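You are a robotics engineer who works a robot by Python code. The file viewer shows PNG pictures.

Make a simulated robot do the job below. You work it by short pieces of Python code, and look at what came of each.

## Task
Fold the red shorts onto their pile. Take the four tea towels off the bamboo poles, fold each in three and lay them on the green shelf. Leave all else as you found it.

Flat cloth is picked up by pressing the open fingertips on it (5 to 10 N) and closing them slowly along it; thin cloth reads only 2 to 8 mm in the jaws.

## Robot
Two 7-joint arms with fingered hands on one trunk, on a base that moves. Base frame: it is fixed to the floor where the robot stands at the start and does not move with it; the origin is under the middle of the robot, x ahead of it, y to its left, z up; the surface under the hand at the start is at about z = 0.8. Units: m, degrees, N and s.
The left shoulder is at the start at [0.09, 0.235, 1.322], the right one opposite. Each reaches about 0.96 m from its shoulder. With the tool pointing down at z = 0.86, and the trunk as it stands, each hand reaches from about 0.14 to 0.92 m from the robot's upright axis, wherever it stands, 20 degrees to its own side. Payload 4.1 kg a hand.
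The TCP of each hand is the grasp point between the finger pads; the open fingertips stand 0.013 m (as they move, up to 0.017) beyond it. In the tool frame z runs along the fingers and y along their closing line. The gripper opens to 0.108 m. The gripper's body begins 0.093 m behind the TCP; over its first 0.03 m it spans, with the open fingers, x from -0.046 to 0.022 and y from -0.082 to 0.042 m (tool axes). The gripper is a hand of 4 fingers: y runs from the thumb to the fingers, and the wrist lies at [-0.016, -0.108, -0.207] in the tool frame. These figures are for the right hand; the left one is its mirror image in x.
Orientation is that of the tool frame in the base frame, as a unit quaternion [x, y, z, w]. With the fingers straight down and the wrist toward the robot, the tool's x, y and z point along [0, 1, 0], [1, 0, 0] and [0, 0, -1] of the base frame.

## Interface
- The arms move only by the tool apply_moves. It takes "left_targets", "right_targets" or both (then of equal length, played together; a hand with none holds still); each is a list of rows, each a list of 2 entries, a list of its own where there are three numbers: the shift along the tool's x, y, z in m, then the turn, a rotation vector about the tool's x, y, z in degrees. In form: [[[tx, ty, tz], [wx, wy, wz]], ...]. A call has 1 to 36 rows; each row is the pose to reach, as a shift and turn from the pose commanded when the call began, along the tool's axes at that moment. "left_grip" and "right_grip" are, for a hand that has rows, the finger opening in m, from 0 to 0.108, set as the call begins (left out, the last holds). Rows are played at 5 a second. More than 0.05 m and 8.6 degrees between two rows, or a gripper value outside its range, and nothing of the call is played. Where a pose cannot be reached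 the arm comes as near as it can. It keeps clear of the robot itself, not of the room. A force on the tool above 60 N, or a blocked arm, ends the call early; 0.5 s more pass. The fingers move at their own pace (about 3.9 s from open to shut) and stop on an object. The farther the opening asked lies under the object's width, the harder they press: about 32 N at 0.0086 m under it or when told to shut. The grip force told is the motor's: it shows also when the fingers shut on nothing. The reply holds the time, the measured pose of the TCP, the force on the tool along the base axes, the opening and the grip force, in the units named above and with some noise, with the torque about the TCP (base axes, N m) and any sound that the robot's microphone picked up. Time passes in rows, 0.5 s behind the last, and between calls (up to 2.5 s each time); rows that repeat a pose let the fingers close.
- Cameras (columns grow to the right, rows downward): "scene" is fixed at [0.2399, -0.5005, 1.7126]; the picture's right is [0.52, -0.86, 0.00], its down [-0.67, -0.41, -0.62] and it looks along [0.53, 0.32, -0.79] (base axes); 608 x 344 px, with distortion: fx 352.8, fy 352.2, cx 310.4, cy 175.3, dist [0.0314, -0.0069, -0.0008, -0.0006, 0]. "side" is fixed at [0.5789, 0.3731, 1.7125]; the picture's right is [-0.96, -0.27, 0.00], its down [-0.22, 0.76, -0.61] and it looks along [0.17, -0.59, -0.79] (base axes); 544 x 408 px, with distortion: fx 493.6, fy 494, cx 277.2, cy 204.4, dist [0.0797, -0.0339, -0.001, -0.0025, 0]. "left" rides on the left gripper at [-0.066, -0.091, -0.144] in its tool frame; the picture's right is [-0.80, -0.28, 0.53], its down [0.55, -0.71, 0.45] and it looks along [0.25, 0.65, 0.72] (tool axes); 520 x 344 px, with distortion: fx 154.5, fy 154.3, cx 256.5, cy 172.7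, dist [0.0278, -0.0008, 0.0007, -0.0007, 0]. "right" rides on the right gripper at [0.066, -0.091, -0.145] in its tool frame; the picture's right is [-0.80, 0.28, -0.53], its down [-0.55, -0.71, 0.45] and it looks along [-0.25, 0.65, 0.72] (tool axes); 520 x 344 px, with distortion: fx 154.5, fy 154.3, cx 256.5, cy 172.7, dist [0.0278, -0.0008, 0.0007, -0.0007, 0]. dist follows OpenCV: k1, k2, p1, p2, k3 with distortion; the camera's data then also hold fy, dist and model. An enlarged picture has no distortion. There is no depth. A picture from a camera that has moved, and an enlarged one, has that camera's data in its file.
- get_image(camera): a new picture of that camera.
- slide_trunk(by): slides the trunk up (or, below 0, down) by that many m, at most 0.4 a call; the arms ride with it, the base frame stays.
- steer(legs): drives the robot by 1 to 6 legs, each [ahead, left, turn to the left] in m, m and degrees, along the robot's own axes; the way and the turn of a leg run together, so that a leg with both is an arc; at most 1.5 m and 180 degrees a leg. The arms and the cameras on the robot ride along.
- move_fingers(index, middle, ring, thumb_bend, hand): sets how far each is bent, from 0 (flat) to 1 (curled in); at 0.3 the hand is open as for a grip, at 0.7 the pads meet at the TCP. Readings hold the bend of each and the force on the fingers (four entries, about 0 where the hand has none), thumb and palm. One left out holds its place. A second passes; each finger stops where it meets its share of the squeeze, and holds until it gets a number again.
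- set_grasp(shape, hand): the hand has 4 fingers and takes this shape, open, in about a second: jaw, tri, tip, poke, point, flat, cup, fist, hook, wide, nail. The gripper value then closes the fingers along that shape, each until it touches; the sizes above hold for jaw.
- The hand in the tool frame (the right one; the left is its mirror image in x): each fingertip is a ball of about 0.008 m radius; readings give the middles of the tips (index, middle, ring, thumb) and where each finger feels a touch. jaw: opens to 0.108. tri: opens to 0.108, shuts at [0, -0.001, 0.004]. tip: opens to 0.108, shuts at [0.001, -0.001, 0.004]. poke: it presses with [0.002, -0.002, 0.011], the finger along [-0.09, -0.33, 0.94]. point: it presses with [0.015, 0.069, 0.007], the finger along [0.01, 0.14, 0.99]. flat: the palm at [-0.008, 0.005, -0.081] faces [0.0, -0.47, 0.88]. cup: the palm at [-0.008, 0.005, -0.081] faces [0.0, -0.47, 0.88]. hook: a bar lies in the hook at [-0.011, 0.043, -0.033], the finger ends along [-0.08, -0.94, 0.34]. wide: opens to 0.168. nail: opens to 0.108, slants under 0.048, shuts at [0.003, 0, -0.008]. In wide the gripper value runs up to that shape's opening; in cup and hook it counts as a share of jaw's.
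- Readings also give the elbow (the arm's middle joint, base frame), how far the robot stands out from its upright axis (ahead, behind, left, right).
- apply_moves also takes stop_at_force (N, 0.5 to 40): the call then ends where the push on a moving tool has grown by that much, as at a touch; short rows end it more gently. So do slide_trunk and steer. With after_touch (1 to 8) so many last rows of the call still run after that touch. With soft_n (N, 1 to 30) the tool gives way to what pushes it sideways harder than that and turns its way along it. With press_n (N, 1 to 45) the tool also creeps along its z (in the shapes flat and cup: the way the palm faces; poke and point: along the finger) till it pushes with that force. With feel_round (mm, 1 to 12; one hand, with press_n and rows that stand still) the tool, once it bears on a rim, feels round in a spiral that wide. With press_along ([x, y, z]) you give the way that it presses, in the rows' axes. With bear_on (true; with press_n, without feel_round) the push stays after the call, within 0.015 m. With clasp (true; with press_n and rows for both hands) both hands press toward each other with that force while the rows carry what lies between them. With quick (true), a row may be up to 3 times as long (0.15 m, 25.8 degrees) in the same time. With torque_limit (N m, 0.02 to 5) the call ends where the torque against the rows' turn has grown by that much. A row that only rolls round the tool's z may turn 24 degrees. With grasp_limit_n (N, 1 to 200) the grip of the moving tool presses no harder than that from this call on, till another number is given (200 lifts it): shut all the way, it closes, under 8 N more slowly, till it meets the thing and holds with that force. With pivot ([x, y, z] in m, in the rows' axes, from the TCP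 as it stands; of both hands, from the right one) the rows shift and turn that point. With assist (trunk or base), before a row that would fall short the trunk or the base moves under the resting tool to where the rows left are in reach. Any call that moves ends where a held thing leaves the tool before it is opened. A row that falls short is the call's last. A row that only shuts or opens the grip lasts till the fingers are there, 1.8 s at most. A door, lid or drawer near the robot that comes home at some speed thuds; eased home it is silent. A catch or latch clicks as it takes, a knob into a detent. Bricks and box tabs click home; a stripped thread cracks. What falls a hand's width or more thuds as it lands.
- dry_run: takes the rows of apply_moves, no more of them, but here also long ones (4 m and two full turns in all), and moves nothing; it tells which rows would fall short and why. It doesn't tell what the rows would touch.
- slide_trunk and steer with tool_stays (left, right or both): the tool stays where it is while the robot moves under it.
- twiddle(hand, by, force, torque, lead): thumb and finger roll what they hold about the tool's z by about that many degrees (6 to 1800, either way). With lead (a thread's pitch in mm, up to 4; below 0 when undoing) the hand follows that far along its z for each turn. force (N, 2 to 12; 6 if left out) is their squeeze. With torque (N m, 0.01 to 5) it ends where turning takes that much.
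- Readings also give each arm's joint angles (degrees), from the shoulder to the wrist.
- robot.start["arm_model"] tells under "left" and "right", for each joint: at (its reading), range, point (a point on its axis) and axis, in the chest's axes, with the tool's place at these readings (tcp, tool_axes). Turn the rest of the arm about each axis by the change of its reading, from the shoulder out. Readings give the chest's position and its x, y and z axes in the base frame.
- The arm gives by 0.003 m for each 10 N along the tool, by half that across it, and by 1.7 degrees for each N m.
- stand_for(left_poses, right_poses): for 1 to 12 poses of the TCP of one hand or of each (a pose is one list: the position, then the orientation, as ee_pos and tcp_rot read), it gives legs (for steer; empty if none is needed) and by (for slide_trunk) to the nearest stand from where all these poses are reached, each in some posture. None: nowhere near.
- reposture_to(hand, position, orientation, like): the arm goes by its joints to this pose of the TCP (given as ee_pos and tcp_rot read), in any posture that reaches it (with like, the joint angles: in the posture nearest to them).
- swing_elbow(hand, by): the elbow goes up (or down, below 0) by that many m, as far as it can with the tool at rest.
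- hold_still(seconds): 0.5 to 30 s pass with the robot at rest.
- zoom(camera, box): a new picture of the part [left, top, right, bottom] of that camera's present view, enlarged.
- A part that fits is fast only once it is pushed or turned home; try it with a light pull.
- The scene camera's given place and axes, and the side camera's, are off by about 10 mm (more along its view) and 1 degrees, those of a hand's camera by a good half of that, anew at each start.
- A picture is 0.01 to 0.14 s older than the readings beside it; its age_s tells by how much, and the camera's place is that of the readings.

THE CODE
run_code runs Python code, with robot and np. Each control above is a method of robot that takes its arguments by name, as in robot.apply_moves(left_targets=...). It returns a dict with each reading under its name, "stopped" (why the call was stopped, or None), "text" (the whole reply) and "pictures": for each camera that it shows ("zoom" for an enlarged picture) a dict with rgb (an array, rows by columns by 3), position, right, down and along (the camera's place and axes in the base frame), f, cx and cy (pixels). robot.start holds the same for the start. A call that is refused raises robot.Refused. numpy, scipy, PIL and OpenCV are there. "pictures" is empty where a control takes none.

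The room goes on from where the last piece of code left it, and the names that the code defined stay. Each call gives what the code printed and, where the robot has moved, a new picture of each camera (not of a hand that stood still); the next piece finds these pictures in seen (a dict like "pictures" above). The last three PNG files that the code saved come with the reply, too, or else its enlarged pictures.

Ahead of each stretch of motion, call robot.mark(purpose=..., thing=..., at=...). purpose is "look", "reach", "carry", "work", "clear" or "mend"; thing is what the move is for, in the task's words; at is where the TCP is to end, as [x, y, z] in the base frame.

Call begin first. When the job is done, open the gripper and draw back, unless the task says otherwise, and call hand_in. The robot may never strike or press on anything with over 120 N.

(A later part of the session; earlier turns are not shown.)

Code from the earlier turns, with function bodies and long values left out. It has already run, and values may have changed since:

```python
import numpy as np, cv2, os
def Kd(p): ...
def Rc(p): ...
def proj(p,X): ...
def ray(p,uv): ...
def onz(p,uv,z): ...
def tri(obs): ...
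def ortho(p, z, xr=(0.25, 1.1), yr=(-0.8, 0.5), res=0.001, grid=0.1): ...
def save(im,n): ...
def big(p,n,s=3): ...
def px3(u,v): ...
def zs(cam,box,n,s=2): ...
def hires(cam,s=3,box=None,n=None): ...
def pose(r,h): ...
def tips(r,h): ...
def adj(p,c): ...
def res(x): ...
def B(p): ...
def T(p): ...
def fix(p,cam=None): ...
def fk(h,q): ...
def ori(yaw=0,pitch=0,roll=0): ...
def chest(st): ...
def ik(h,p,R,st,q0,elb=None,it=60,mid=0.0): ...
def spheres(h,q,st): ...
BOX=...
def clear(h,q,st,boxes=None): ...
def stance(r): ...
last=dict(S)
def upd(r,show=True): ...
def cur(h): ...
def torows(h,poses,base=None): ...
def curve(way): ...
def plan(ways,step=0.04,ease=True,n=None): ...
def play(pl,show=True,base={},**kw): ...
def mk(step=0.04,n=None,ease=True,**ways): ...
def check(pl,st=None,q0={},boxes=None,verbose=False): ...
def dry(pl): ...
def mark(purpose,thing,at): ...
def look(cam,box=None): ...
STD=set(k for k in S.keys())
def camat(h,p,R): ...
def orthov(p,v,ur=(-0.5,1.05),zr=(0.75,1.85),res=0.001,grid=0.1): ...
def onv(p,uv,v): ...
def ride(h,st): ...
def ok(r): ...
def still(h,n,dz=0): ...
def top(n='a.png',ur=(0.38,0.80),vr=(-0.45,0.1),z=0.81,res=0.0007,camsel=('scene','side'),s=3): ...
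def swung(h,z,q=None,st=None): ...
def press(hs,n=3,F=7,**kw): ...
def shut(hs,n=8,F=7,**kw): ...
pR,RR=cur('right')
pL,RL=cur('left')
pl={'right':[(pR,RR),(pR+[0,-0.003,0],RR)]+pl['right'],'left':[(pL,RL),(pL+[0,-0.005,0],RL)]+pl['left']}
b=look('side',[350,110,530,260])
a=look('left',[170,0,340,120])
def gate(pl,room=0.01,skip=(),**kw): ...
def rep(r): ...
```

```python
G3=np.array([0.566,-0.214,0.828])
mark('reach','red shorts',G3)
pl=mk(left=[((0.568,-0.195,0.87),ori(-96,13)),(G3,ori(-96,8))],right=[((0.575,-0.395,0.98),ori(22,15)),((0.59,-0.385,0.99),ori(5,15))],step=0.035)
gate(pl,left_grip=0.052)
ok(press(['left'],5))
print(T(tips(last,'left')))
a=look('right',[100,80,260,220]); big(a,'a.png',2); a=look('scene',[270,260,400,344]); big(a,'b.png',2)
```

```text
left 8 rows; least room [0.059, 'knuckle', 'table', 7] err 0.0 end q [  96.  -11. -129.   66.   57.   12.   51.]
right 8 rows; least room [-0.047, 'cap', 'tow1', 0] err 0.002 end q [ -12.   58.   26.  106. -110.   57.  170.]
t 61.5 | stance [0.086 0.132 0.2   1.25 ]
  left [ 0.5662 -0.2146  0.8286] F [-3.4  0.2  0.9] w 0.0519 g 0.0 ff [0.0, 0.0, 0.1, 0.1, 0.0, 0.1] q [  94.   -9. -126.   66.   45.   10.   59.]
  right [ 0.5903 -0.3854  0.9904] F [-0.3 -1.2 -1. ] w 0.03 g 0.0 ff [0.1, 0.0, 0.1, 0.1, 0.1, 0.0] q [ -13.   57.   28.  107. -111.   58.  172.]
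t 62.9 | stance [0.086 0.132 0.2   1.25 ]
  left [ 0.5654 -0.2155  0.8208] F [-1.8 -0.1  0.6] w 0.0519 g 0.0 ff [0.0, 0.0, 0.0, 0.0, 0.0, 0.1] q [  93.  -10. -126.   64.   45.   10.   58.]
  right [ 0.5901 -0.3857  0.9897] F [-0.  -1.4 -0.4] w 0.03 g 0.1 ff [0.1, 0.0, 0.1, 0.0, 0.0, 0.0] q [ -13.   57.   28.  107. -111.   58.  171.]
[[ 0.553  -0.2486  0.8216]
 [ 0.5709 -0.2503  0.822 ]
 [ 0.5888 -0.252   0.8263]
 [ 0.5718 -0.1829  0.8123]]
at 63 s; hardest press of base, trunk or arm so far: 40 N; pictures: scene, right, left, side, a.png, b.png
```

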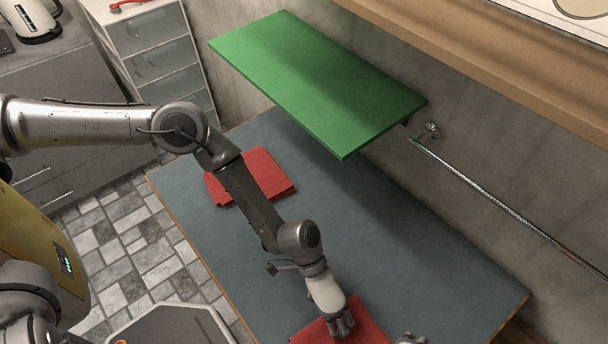

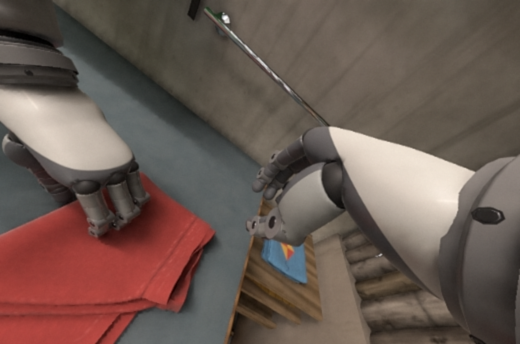

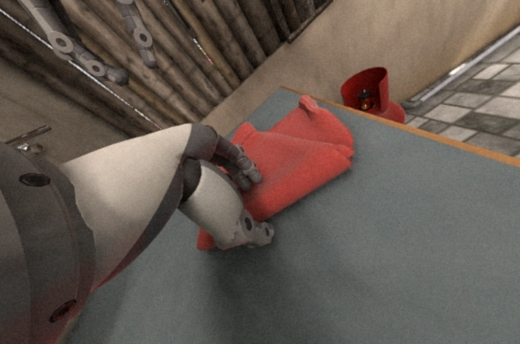

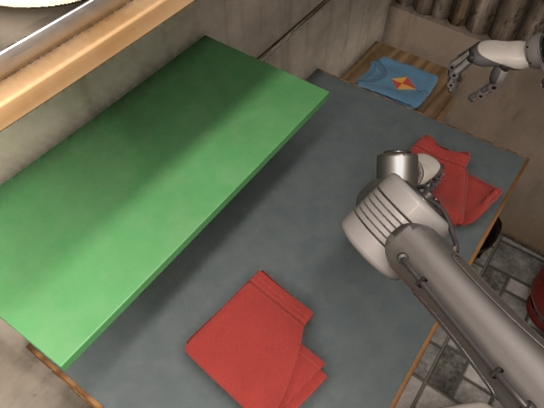

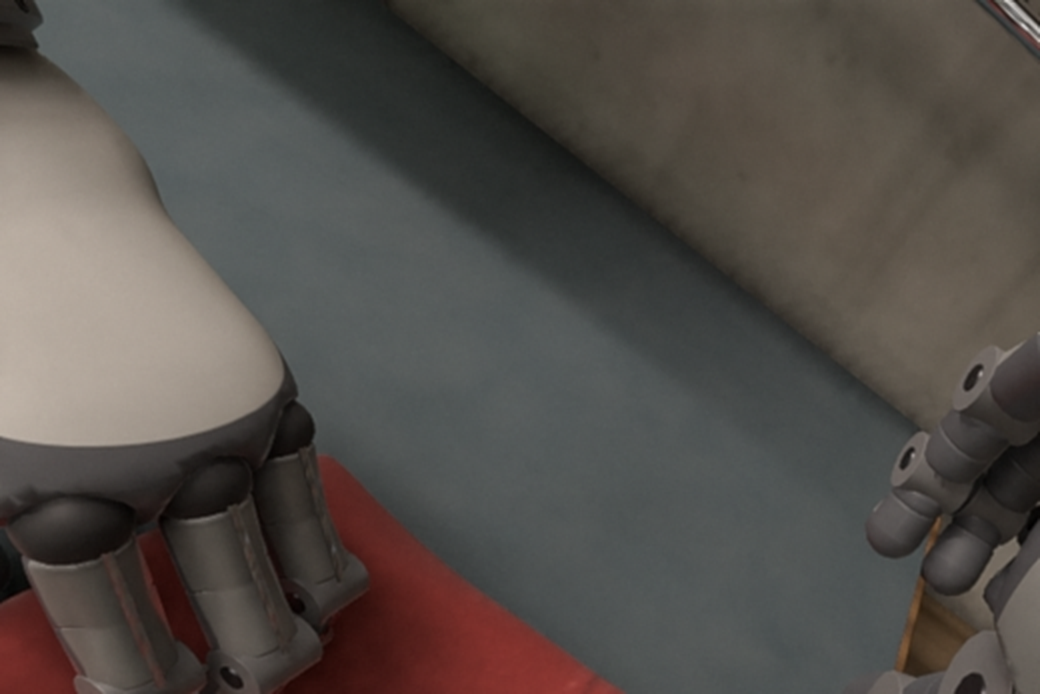

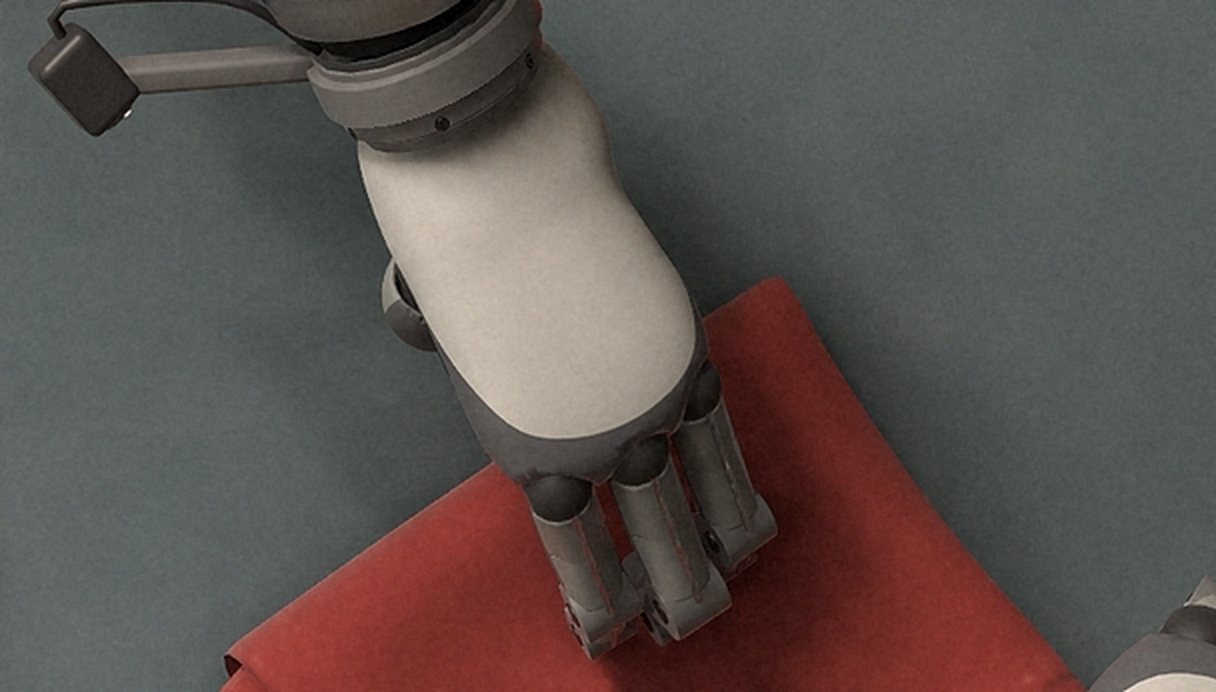

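```python
ok(upd(robot.apply_moves(left_targets=still('',3,0.003),press_n=7)))
print(T(tips(last,'left')))
if last['left_force'][2]<4: ok(press(['left'],2))
mark('work','red shorts',G3)
ok(shut(['left'],9))
a=look('left',[180,110,360,270]); big(a,'a.png',2); a=look('right',[0,130,230,330]); big(a,'b.png',2)
```

```text
t 64.2 | stance [0.085 0.133 0.2   1.25 ]
  left [ 0.5661 -0.2159  0.8183] F [-0.7  0.4  4.6] w 0.0503 g 0.1 ff [0.0, 0.0, 0.0, 0.0, 3.5, 0.1] q [  93.  -11. -127.   63.   46.   11.   59.]
  right [ 0.5898 -0.3856  0.9898] F [-0.5 -0.9 -0.6] w 0.03 g 0.0 ff [0.1, 0.0, 0.0, 0.1, 0.0, 0.0] q [ -13.   57.   28.  107. -111.   58.  171.]
   ['left_touch: [-, -, -, [-0.0014, -0.0371, 0.0134]]']
[[ 0.5544 -0.2478  0.8179]
 [ 0.5729 -0.2503  0.8183]
 [ 0.5893 -0.252   0.8231]
 [ 0.5725 -0.1833  0.81  ]]
t 67.3 | stance [0.085 0.132 0.2   1.25 ]
  left [ 0.5664 -0.2165  0.8177] F [-1.  -1.5  6. ] w 0.0139 g 31.9 ff [0.0, 0.1, 0.0, 0.0, 0.1, 0.1] q [  92.  -10. -127.   63.   45.   11.   58.]
  right [ 0.5897 -0.3855  0.99  ] F [-0.4 -0.4 -0.5] w 0.03 g 0.1 ff [0.0, 0.0, 0.0, 0.0, 0.0, 0.0] q [ -13.   57.   28.  107. -111.   58.  171.]
at 67 s; hardest press of base, trunk or arm so far: 40 N; pictures: scene, left, side, a.png, b.png
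```

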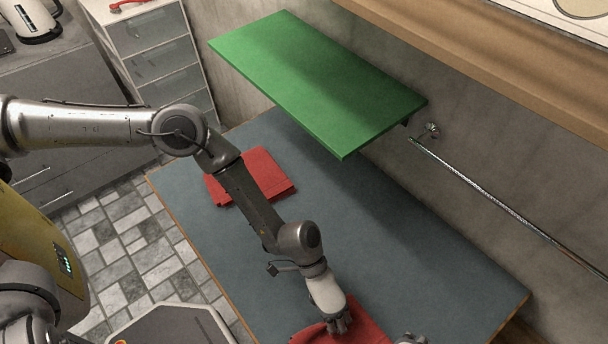

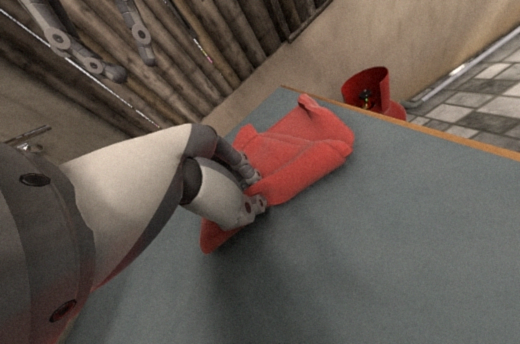

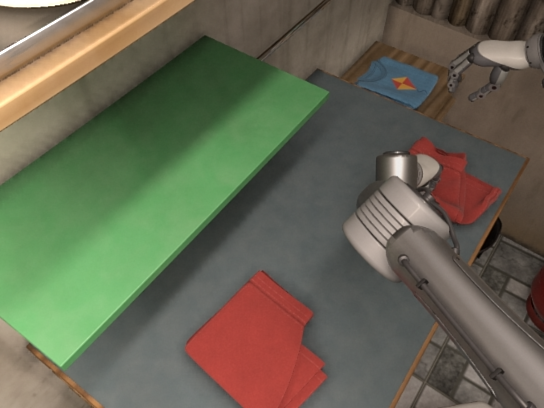

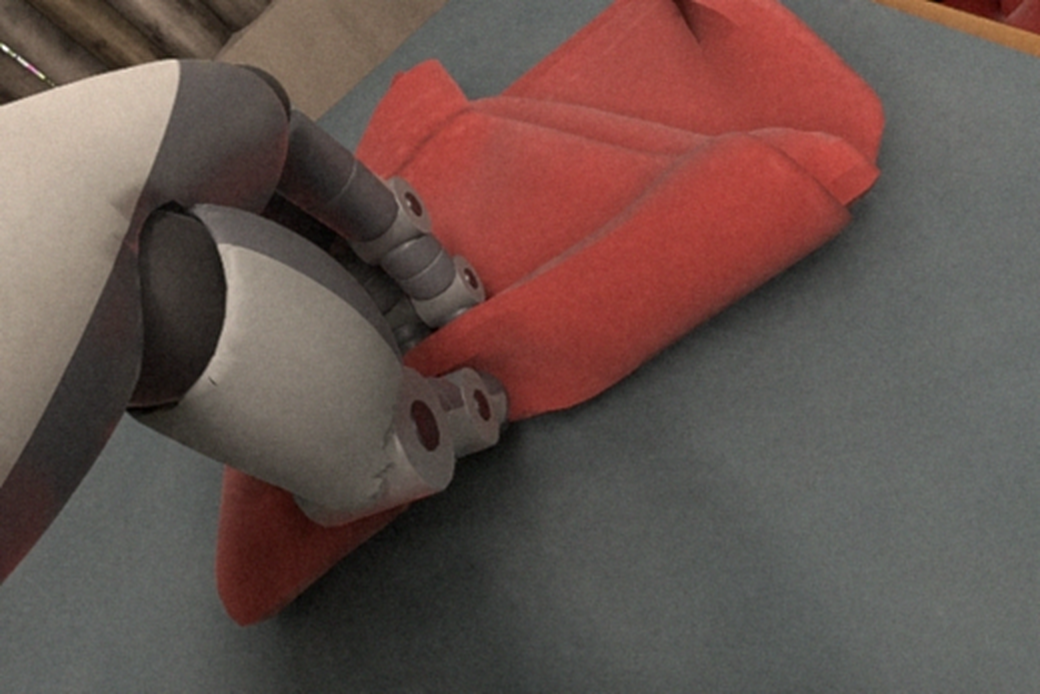

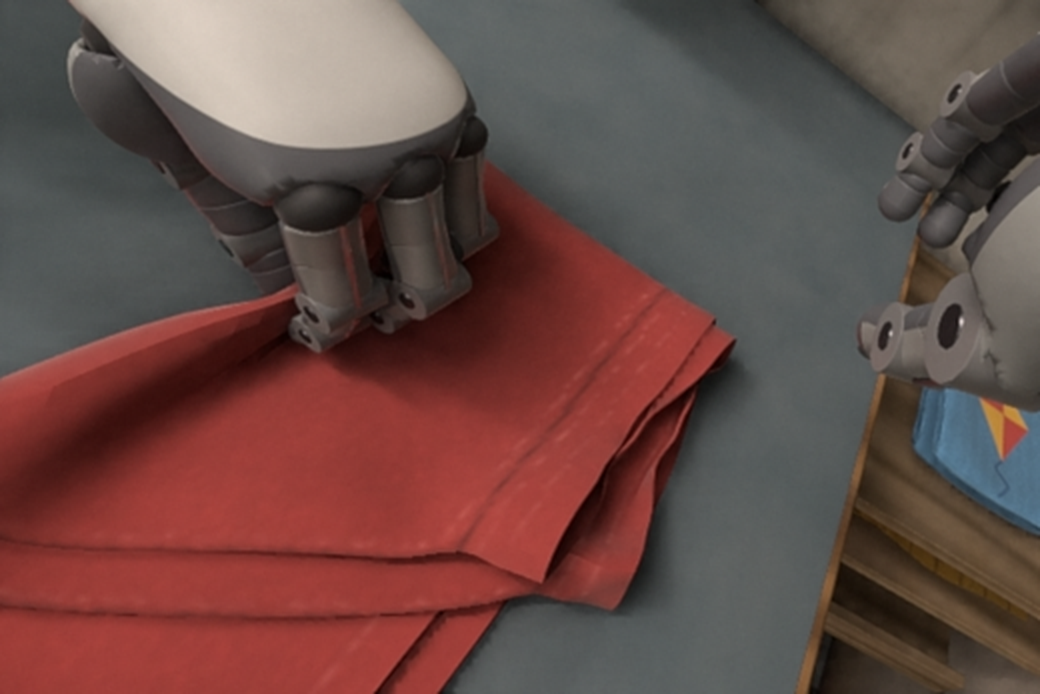

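```python
w=[((0.567,-0.21,0.87),ori(-96,16)),((0.575,-0.16,0.96),ori(-96,32)),((0.61,-0.02,1.0),ori(-96,46)),((0.645,0.12,1.0),ori(-96,55))]
pl=mk(left=w,step=0.035); q=check(pl)
w2={'left':[w[-1],((0.657,0.24,0.99),ori(-96,55)),((0.663,0.30,0.92),ori(-96,55)),((0.668,0.345,0.855),ori(-96,55))]}
check(plan(w2,0.03),q0=q,verbose=True)
```

```text
left 15 rows; least room (np.float64(0.047), 'wrist', 'shelf', 9) err 0.0 end q [ 65.  48. -96.  92.  26.  47.  40.]
left 0 [0.647 0.136 1.   ] [ 65.  50. -97.  92.  26.  49.  40.] 0.0 (np.float64(0.053), 'wrist', 'shelf', 0)
left 1 [0.649 0.164 0.999] [ 65.  52. -98.  91.  25.  53.  41.] 0.0 (np.float64(0.053), 'wrist', 'shelf', 1)
left 2 [0.652 0.191 0.997] [ 65.  54. -99.  89.  24.  56.  41.] 0.0 (np.float64(0.053), 'wrist', 'shelf', 2)
left 3 [0.655 0.218 0.994] [  65.   56. -100.   88.   23.   60.   42.] 0.0 (np.float64(0.055), 'wrist', 'shelf', 3)
left 4 [0.657 0.245 0.989] [  64.   57. -101.   85.   23.   64.   42.] 0.0 (np.float64(0.059), 'wrist', 'shelf', 4)
left 5 [0.66  0.265 0.971] [  63.   57. -102.   81.   22.   68.   41.] 0.0 (np.float64(0.075), 'wrist', 'shelf', 5)
left 6 [0.661 0.281 0.949] [  61.   55. -102.   77.   22.   71.   40.] 0.0 (np.float64(0.078), 'cap', 'table', 6)
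left 7 [0.663 0.296 0.926] [  59.   54. -103.   72.   22.   75.   40.] 0.0 (np.float64(0.056), 'cap', 'table', 7)
left 8 [0.664 0.312 0.904] [  57.   52. -104.   66.   22.   79.   39.] 0.0 (np.float64(0.038), 'cap', 'table', 8)
left 9 [0.666 0.328 0.881] [  56.   49. -105.   59.   22.   83.   38.] 0.0 (np.float64(0.024), 'cap', 'table', 9)
left 10 [0.667 0.339 0.864] [  54.   47. -106.   54.   22.   87.   38.] 0.0 (np.float64(0.017), 'thumb', 'pile', 10)
left 11 [0.668 0.345 0.855] [  53.   46. -107.   50.   23.   89.   38.] 0.0 (np.float64(0.014), 'thumb', 'pile', 11)
left 12 rows; least room (np.float64(0.014), 'thumb', 'pile', 11) err 0.0 end q [  53.   46. -107.   50.   23.   89.   38.]
at 67 s; hardest press of base, trunk or arm so far: 40 N; pictures: none, as the robot has not moved
```

```python
mark('carry','red shorts',w[-1][0])
gate(pl)
a=look('scene',[190,90,370,250]); big(a,'a.png',2); b=look('right',[30,0,230,160]); big(b,'b.png',2); c=look('side',[170,190,400,400]); big(c,'c.png',2)
```

```text
left 15 rows; least room [0.047, 'wrist', 'shelf', 9] err 0.0 end q [ 65.  48. -96.  92.  26.  47.  40.]
t 70.8 | stance [0.086 0.135 0.2   1.25 ]
  left [0.6441 0.1192 0.9994] F [-2.6 -2.2 -3. ] w 0.0053 g 32.1 ff [0.0, 0.1, 0.0, 0.1, 0.0, 0.0] q [ 63.  48. -92.  93.  22.  46.  43.]
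  right [ 0.5901 -0.3856  0.9897] F [-0.2 -0.3 -0.4] w 0.03 g 0.1 ff [0.0, 0.0, 0.0, 0.0, 0.0, 0.0] q [ -12.   57.   28.  107. -111.   59.  171.]
at 73 s; hardest press of base, trunk or arm so far: 40 N; pictures: scene, left, side, a.png, b.png, c.png
```

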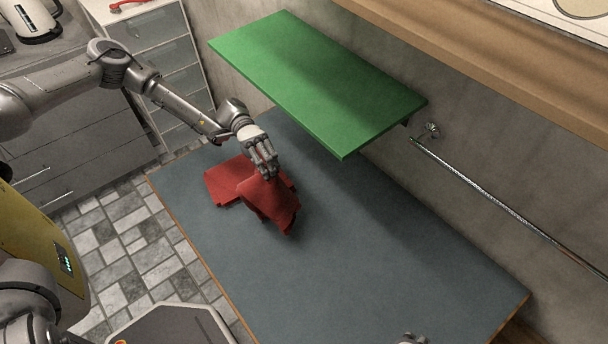

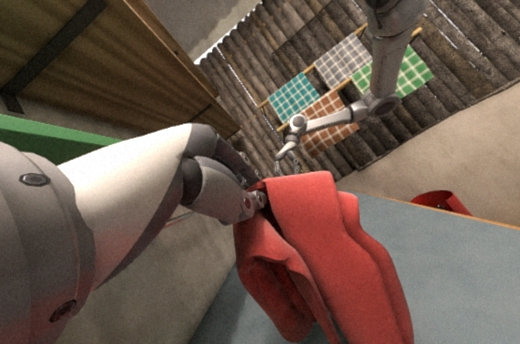

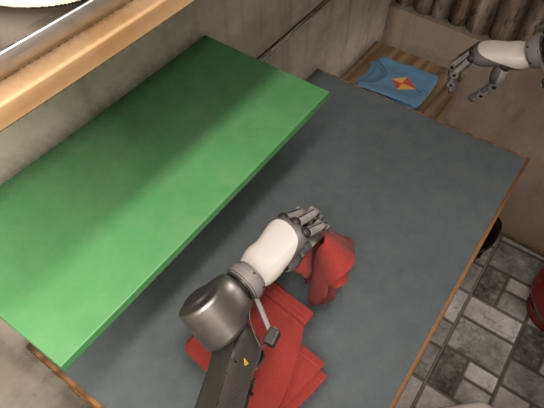

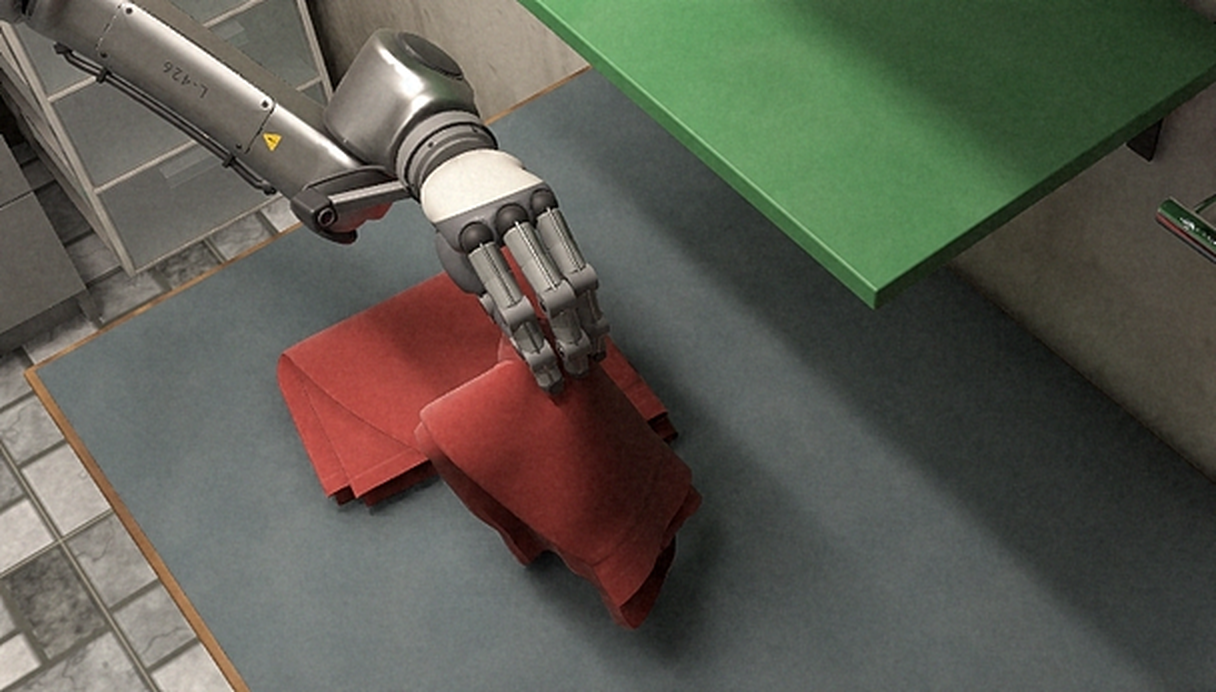

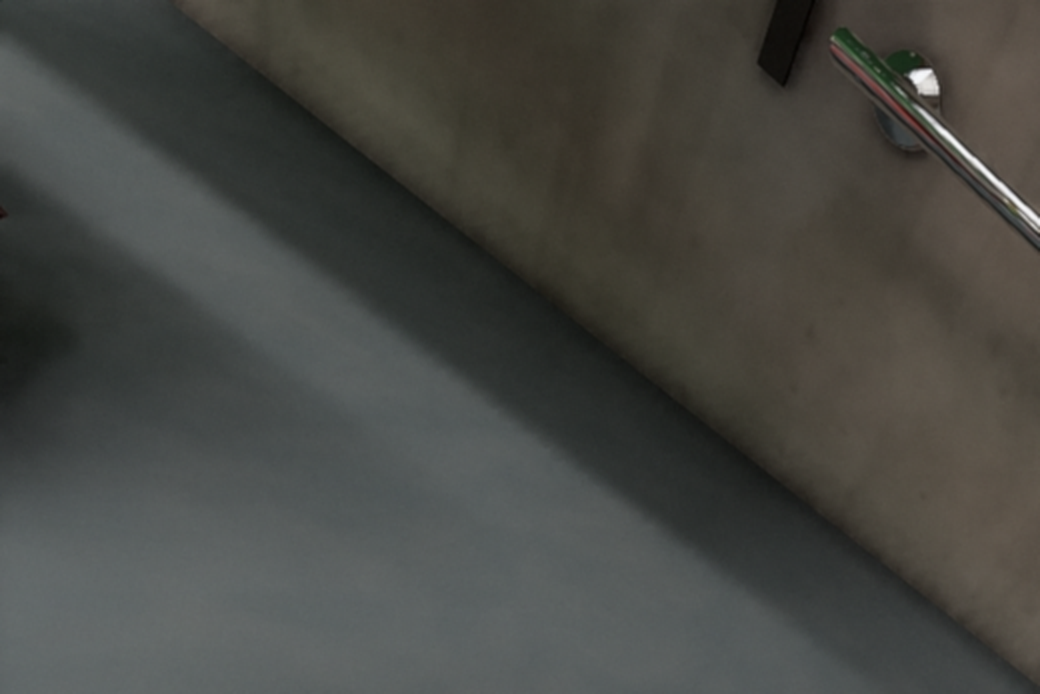

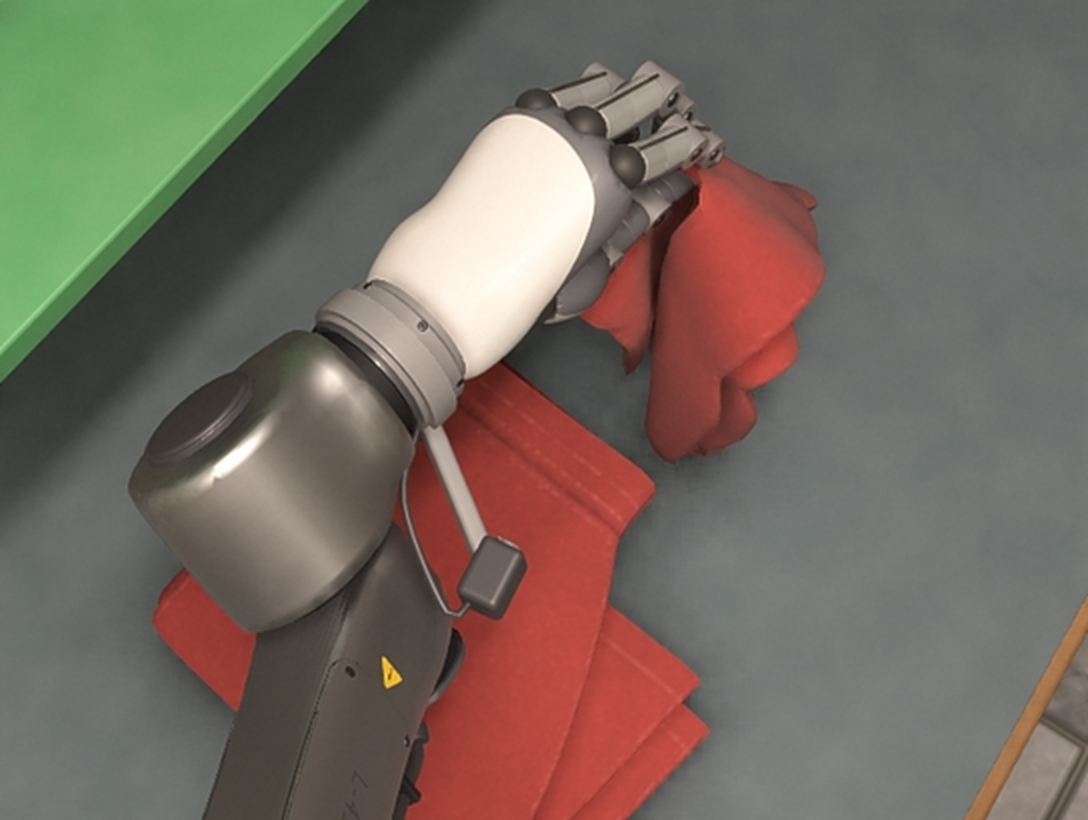

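```python
a=look('left',[200,150,470,344]); big(a,'a.png',2); b=look('scene',[225,160,315,245]); big(b,'b.png',2); c=look('side',[285,220,375,315]); big(c,'c.png',2)
L3=fix(hires('left',6,[255,20,440,175]))
```

```text
at 74 s; hardest press of base, trunk or arm so far: 40 N; pictures: a.png, b.png, c.png
```

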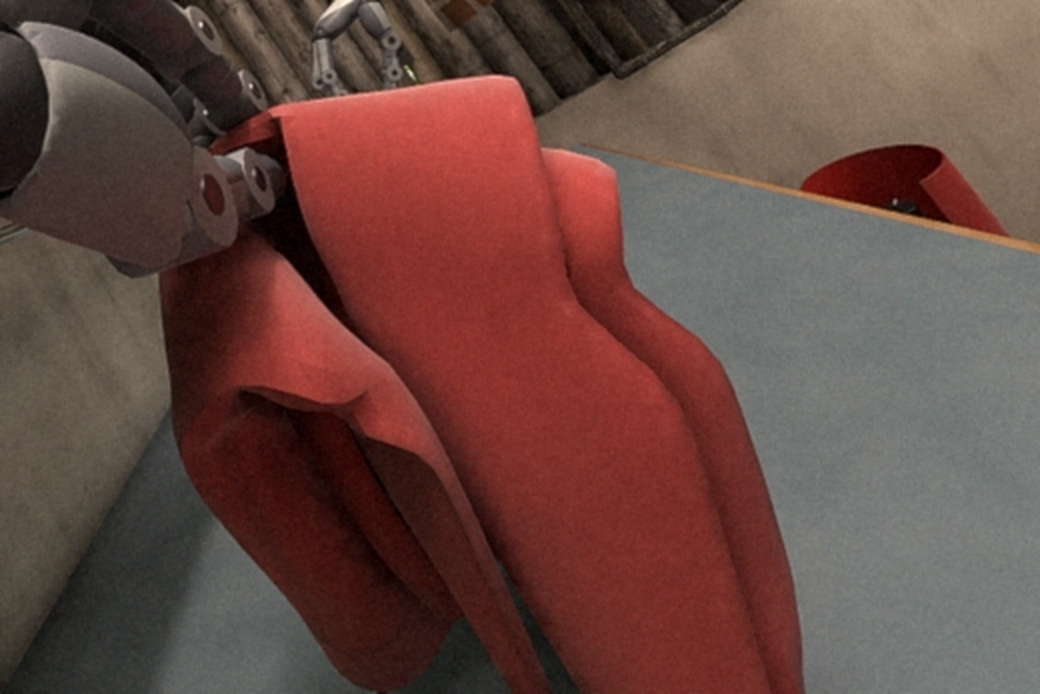

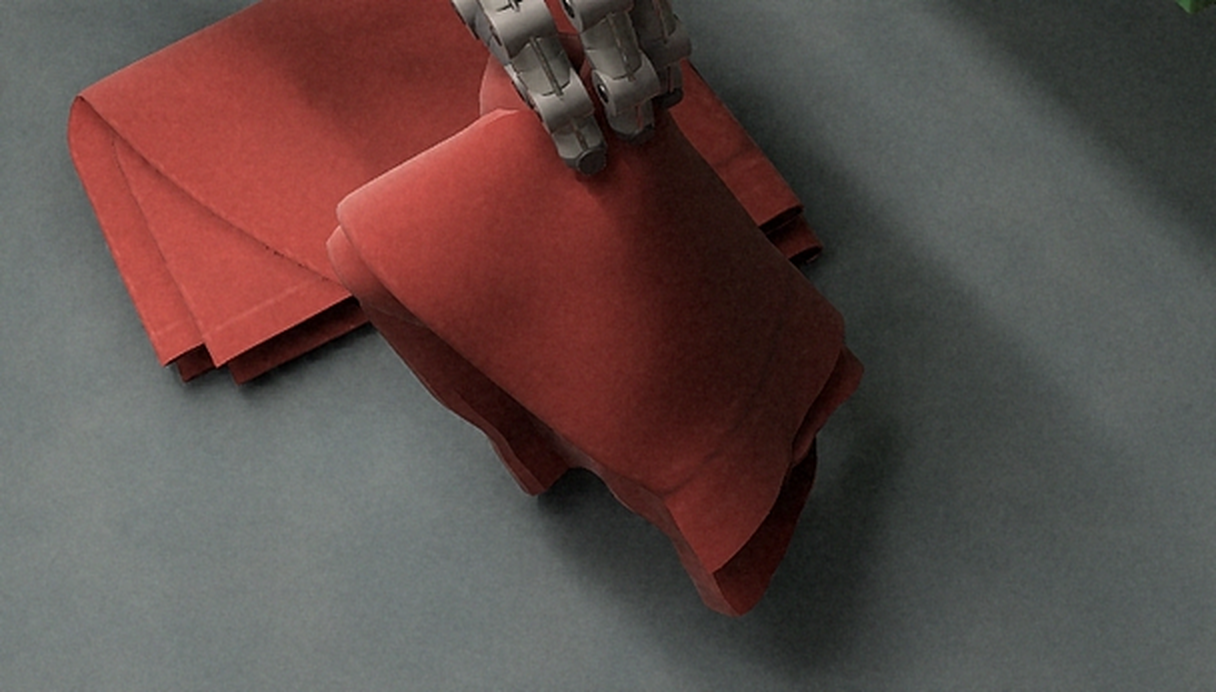

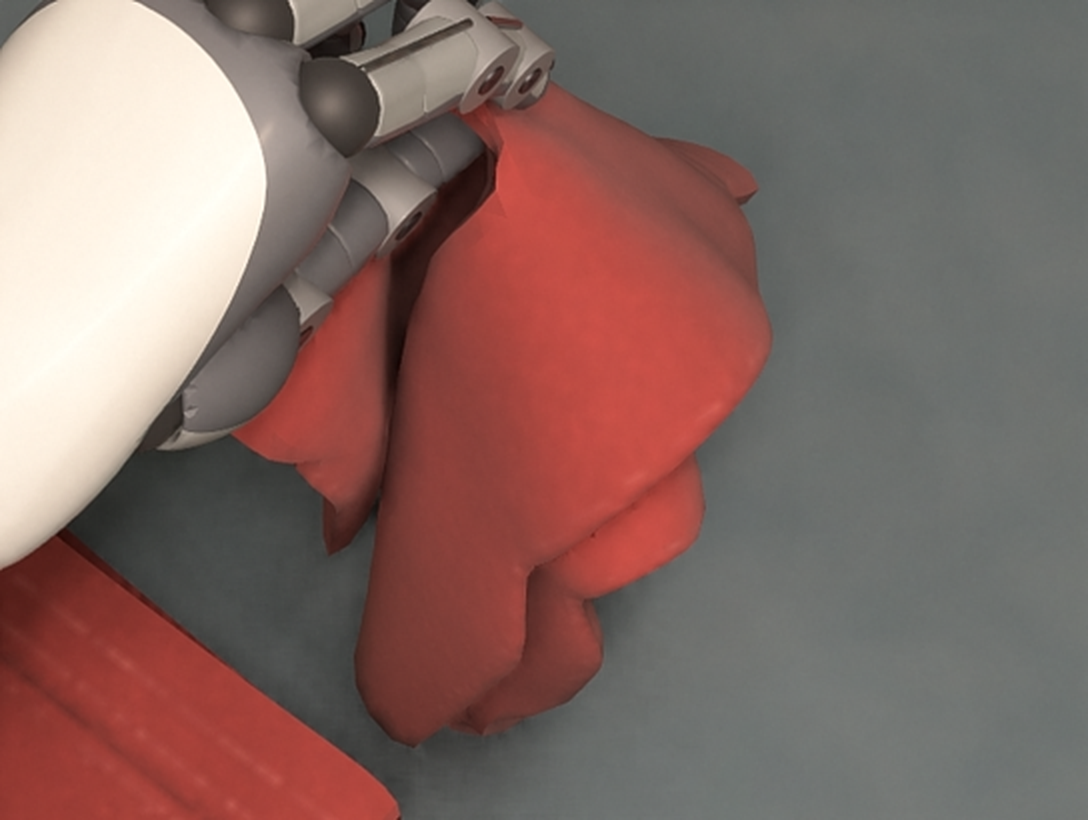

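```python
mark('mend','red shorts',[0.635,-0.12,1.01])
pl=mk(left=[((0.635,0.0,1.012),ori(-96,32)),((0.632,-0.12,1.012),ori(-96,8))],step=0.035)
gate(pl)
a=look('left',[170,130,440,344]); big(a,'a.png',2); b=look('scene',[260,200,420,344]); big(b,'b.png',2); c=look('right',[0,0,260,260]); big(c,'c.png',2)
```

```text
left 9 rows; least room [0.004, 'wrist', 'shelf', 3] err 0.0 end q [ 111.   12. -124.   80.   28.   21.   79.]
Traceback (most recent call last):
  File "code46", line 3, in <module>
    gate(pl)
    ~~~~^^^^
  File "code40", line 11, in gate
    if worst[0]<min(room,c0-0.003): raise RuntimeError('too close')
                                    ^^^^^^^^^^^^^^^^^^^^^^^^^^^^^^^
RuntimeError: too close
at 74 s; hardest press of base, trunk or arm so far: 40 N; pictures: none, as the robot has not moved
```

```python
mark('mend','red shorts',[0.60,-0.12,1.012])
pl=mk(left=[((0.605,0.0,1.012),ori(-96,34)),((0.60,-0.12,1.012),ori(-96,8))],step=0.035)
gate(pl,room=0.025)
a=look('left',[170,130,440,344]); big(a,'a.png',2); b=look('scene',[250,200,410,344]); big(b,'b.png',2); c=look('right',[0,0,260,260]); big(c,'c.png',2)
```

```text
left 10 rows; least room [0.031, 'wrist', 'shelf', 2] err 0.0 end q [ 112.   13. -122.   88.   32.   15.   75.]
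t 76.5 | stance [0.086 0.133 0.2   1.25 ]
  left [ 0.6005 -0.1203  1.0116] F [-1.7  0.4 -4.3] w 0.0053 g 32.0 ff [0.1, 0.0, 0.1, 0.0, 0.0, 0.0] q [ 112.   14. -121.   89.   30.   14.   76.]
  right [ 0.5903 -0.3855  0.9896] F [ 0.1 -1.1  0. ] w 0.03 g 0.1 ff [0.1, 0.0, 0.1, 0.0, 0.1, 0.0] q [ -12.   57.   28.  107. -111.   59.  171.]
at 79 s; hardest press of base, trunk or arm so far: 40 N; pictures: scene, left, side, a.png, b.png, c.png
```

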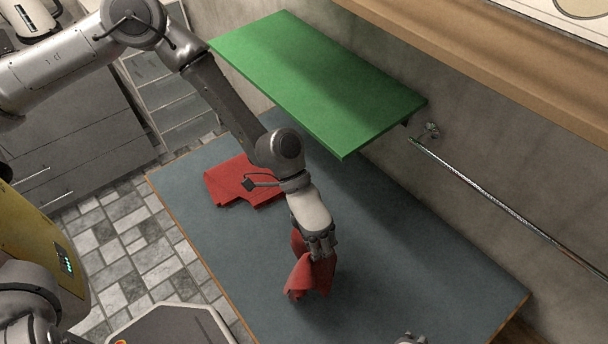

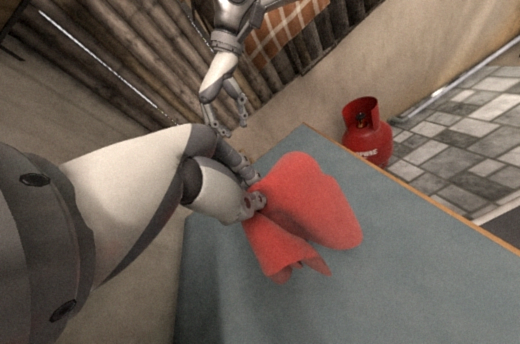

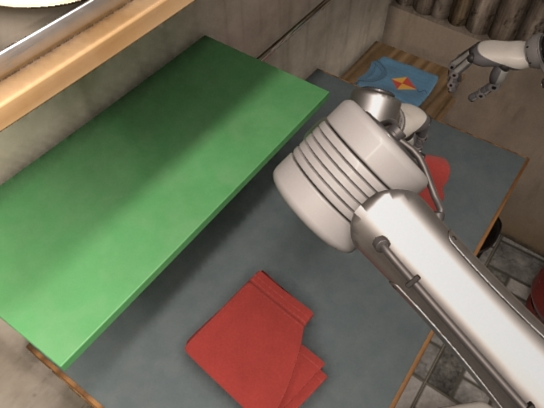

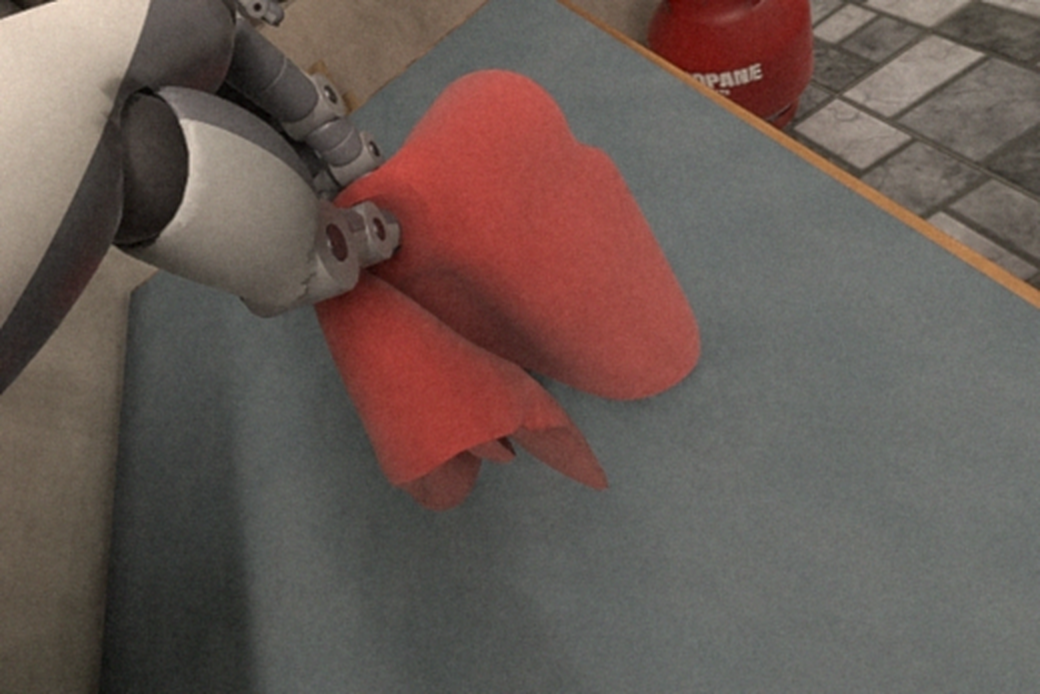

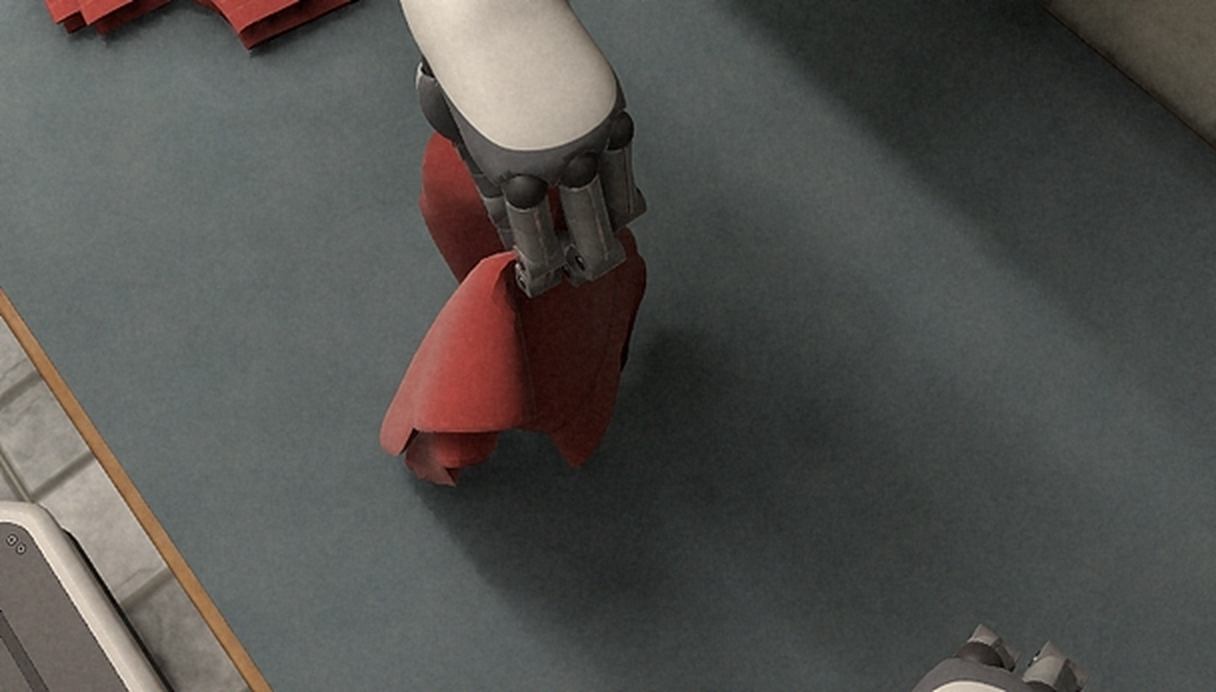

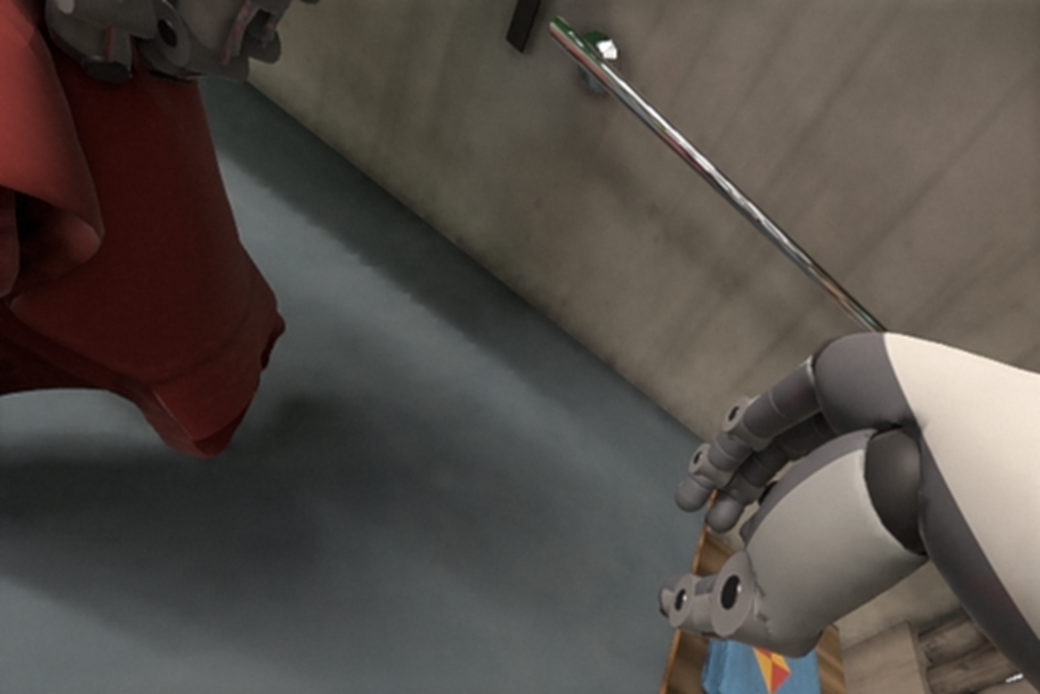

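```python
mark('mend','red shorts',[0.585,0.08,0.838])
pl=mk(left=[((0.60,-0.095,0.965),ori(-98,10)),((0.595,-0.03,0.90),ori(-100,16)),((0.588,0.04,0.855),ori(-100,22)),((0.585,0.08,0.838),ori(-98,25))],step=0.025)
gate(pl,room=0.02)
a=look('left',[170,90,440,290]); big(a,'a.png',2); b=look('scene',[230,180,380,310]); big(b,'b.png',2); c=look('side',[250,180,430,330]); big(c,'c.png',2)
```

```text
left 13 rows; least room [0.021, 'thumb', 'pile', 12] err 0.0 end q [  69.   39. -110.   95.   15.   20.   45.]
t 82.2 | stance [0.085 0.134 0.2   1.25 ]
  left [0.586  0.0807 0.8396] F [-1.8 -2.8  0.2] w 0.0053 g 32.0 ff [0.0, 0.0, 0.0, 0.1, 0.1, 0.0] q [  70.   39. -109.   95.   14.   20.   45.]
  right [ 0.59   -0.3857  0.9896] F [ 0.4 -0.7  0. ] w 0.03 g 0.1 ff [0.0, 0.0, 0.0, 0.1, 0.0, 0.0] q [ -12.   57.   28.  107. -111.   59.  171.]
at 82 s; hardest press of base, trunk or arm so far: 40 N; pictures: scene, left, side, a.png, b.png, c.png
```

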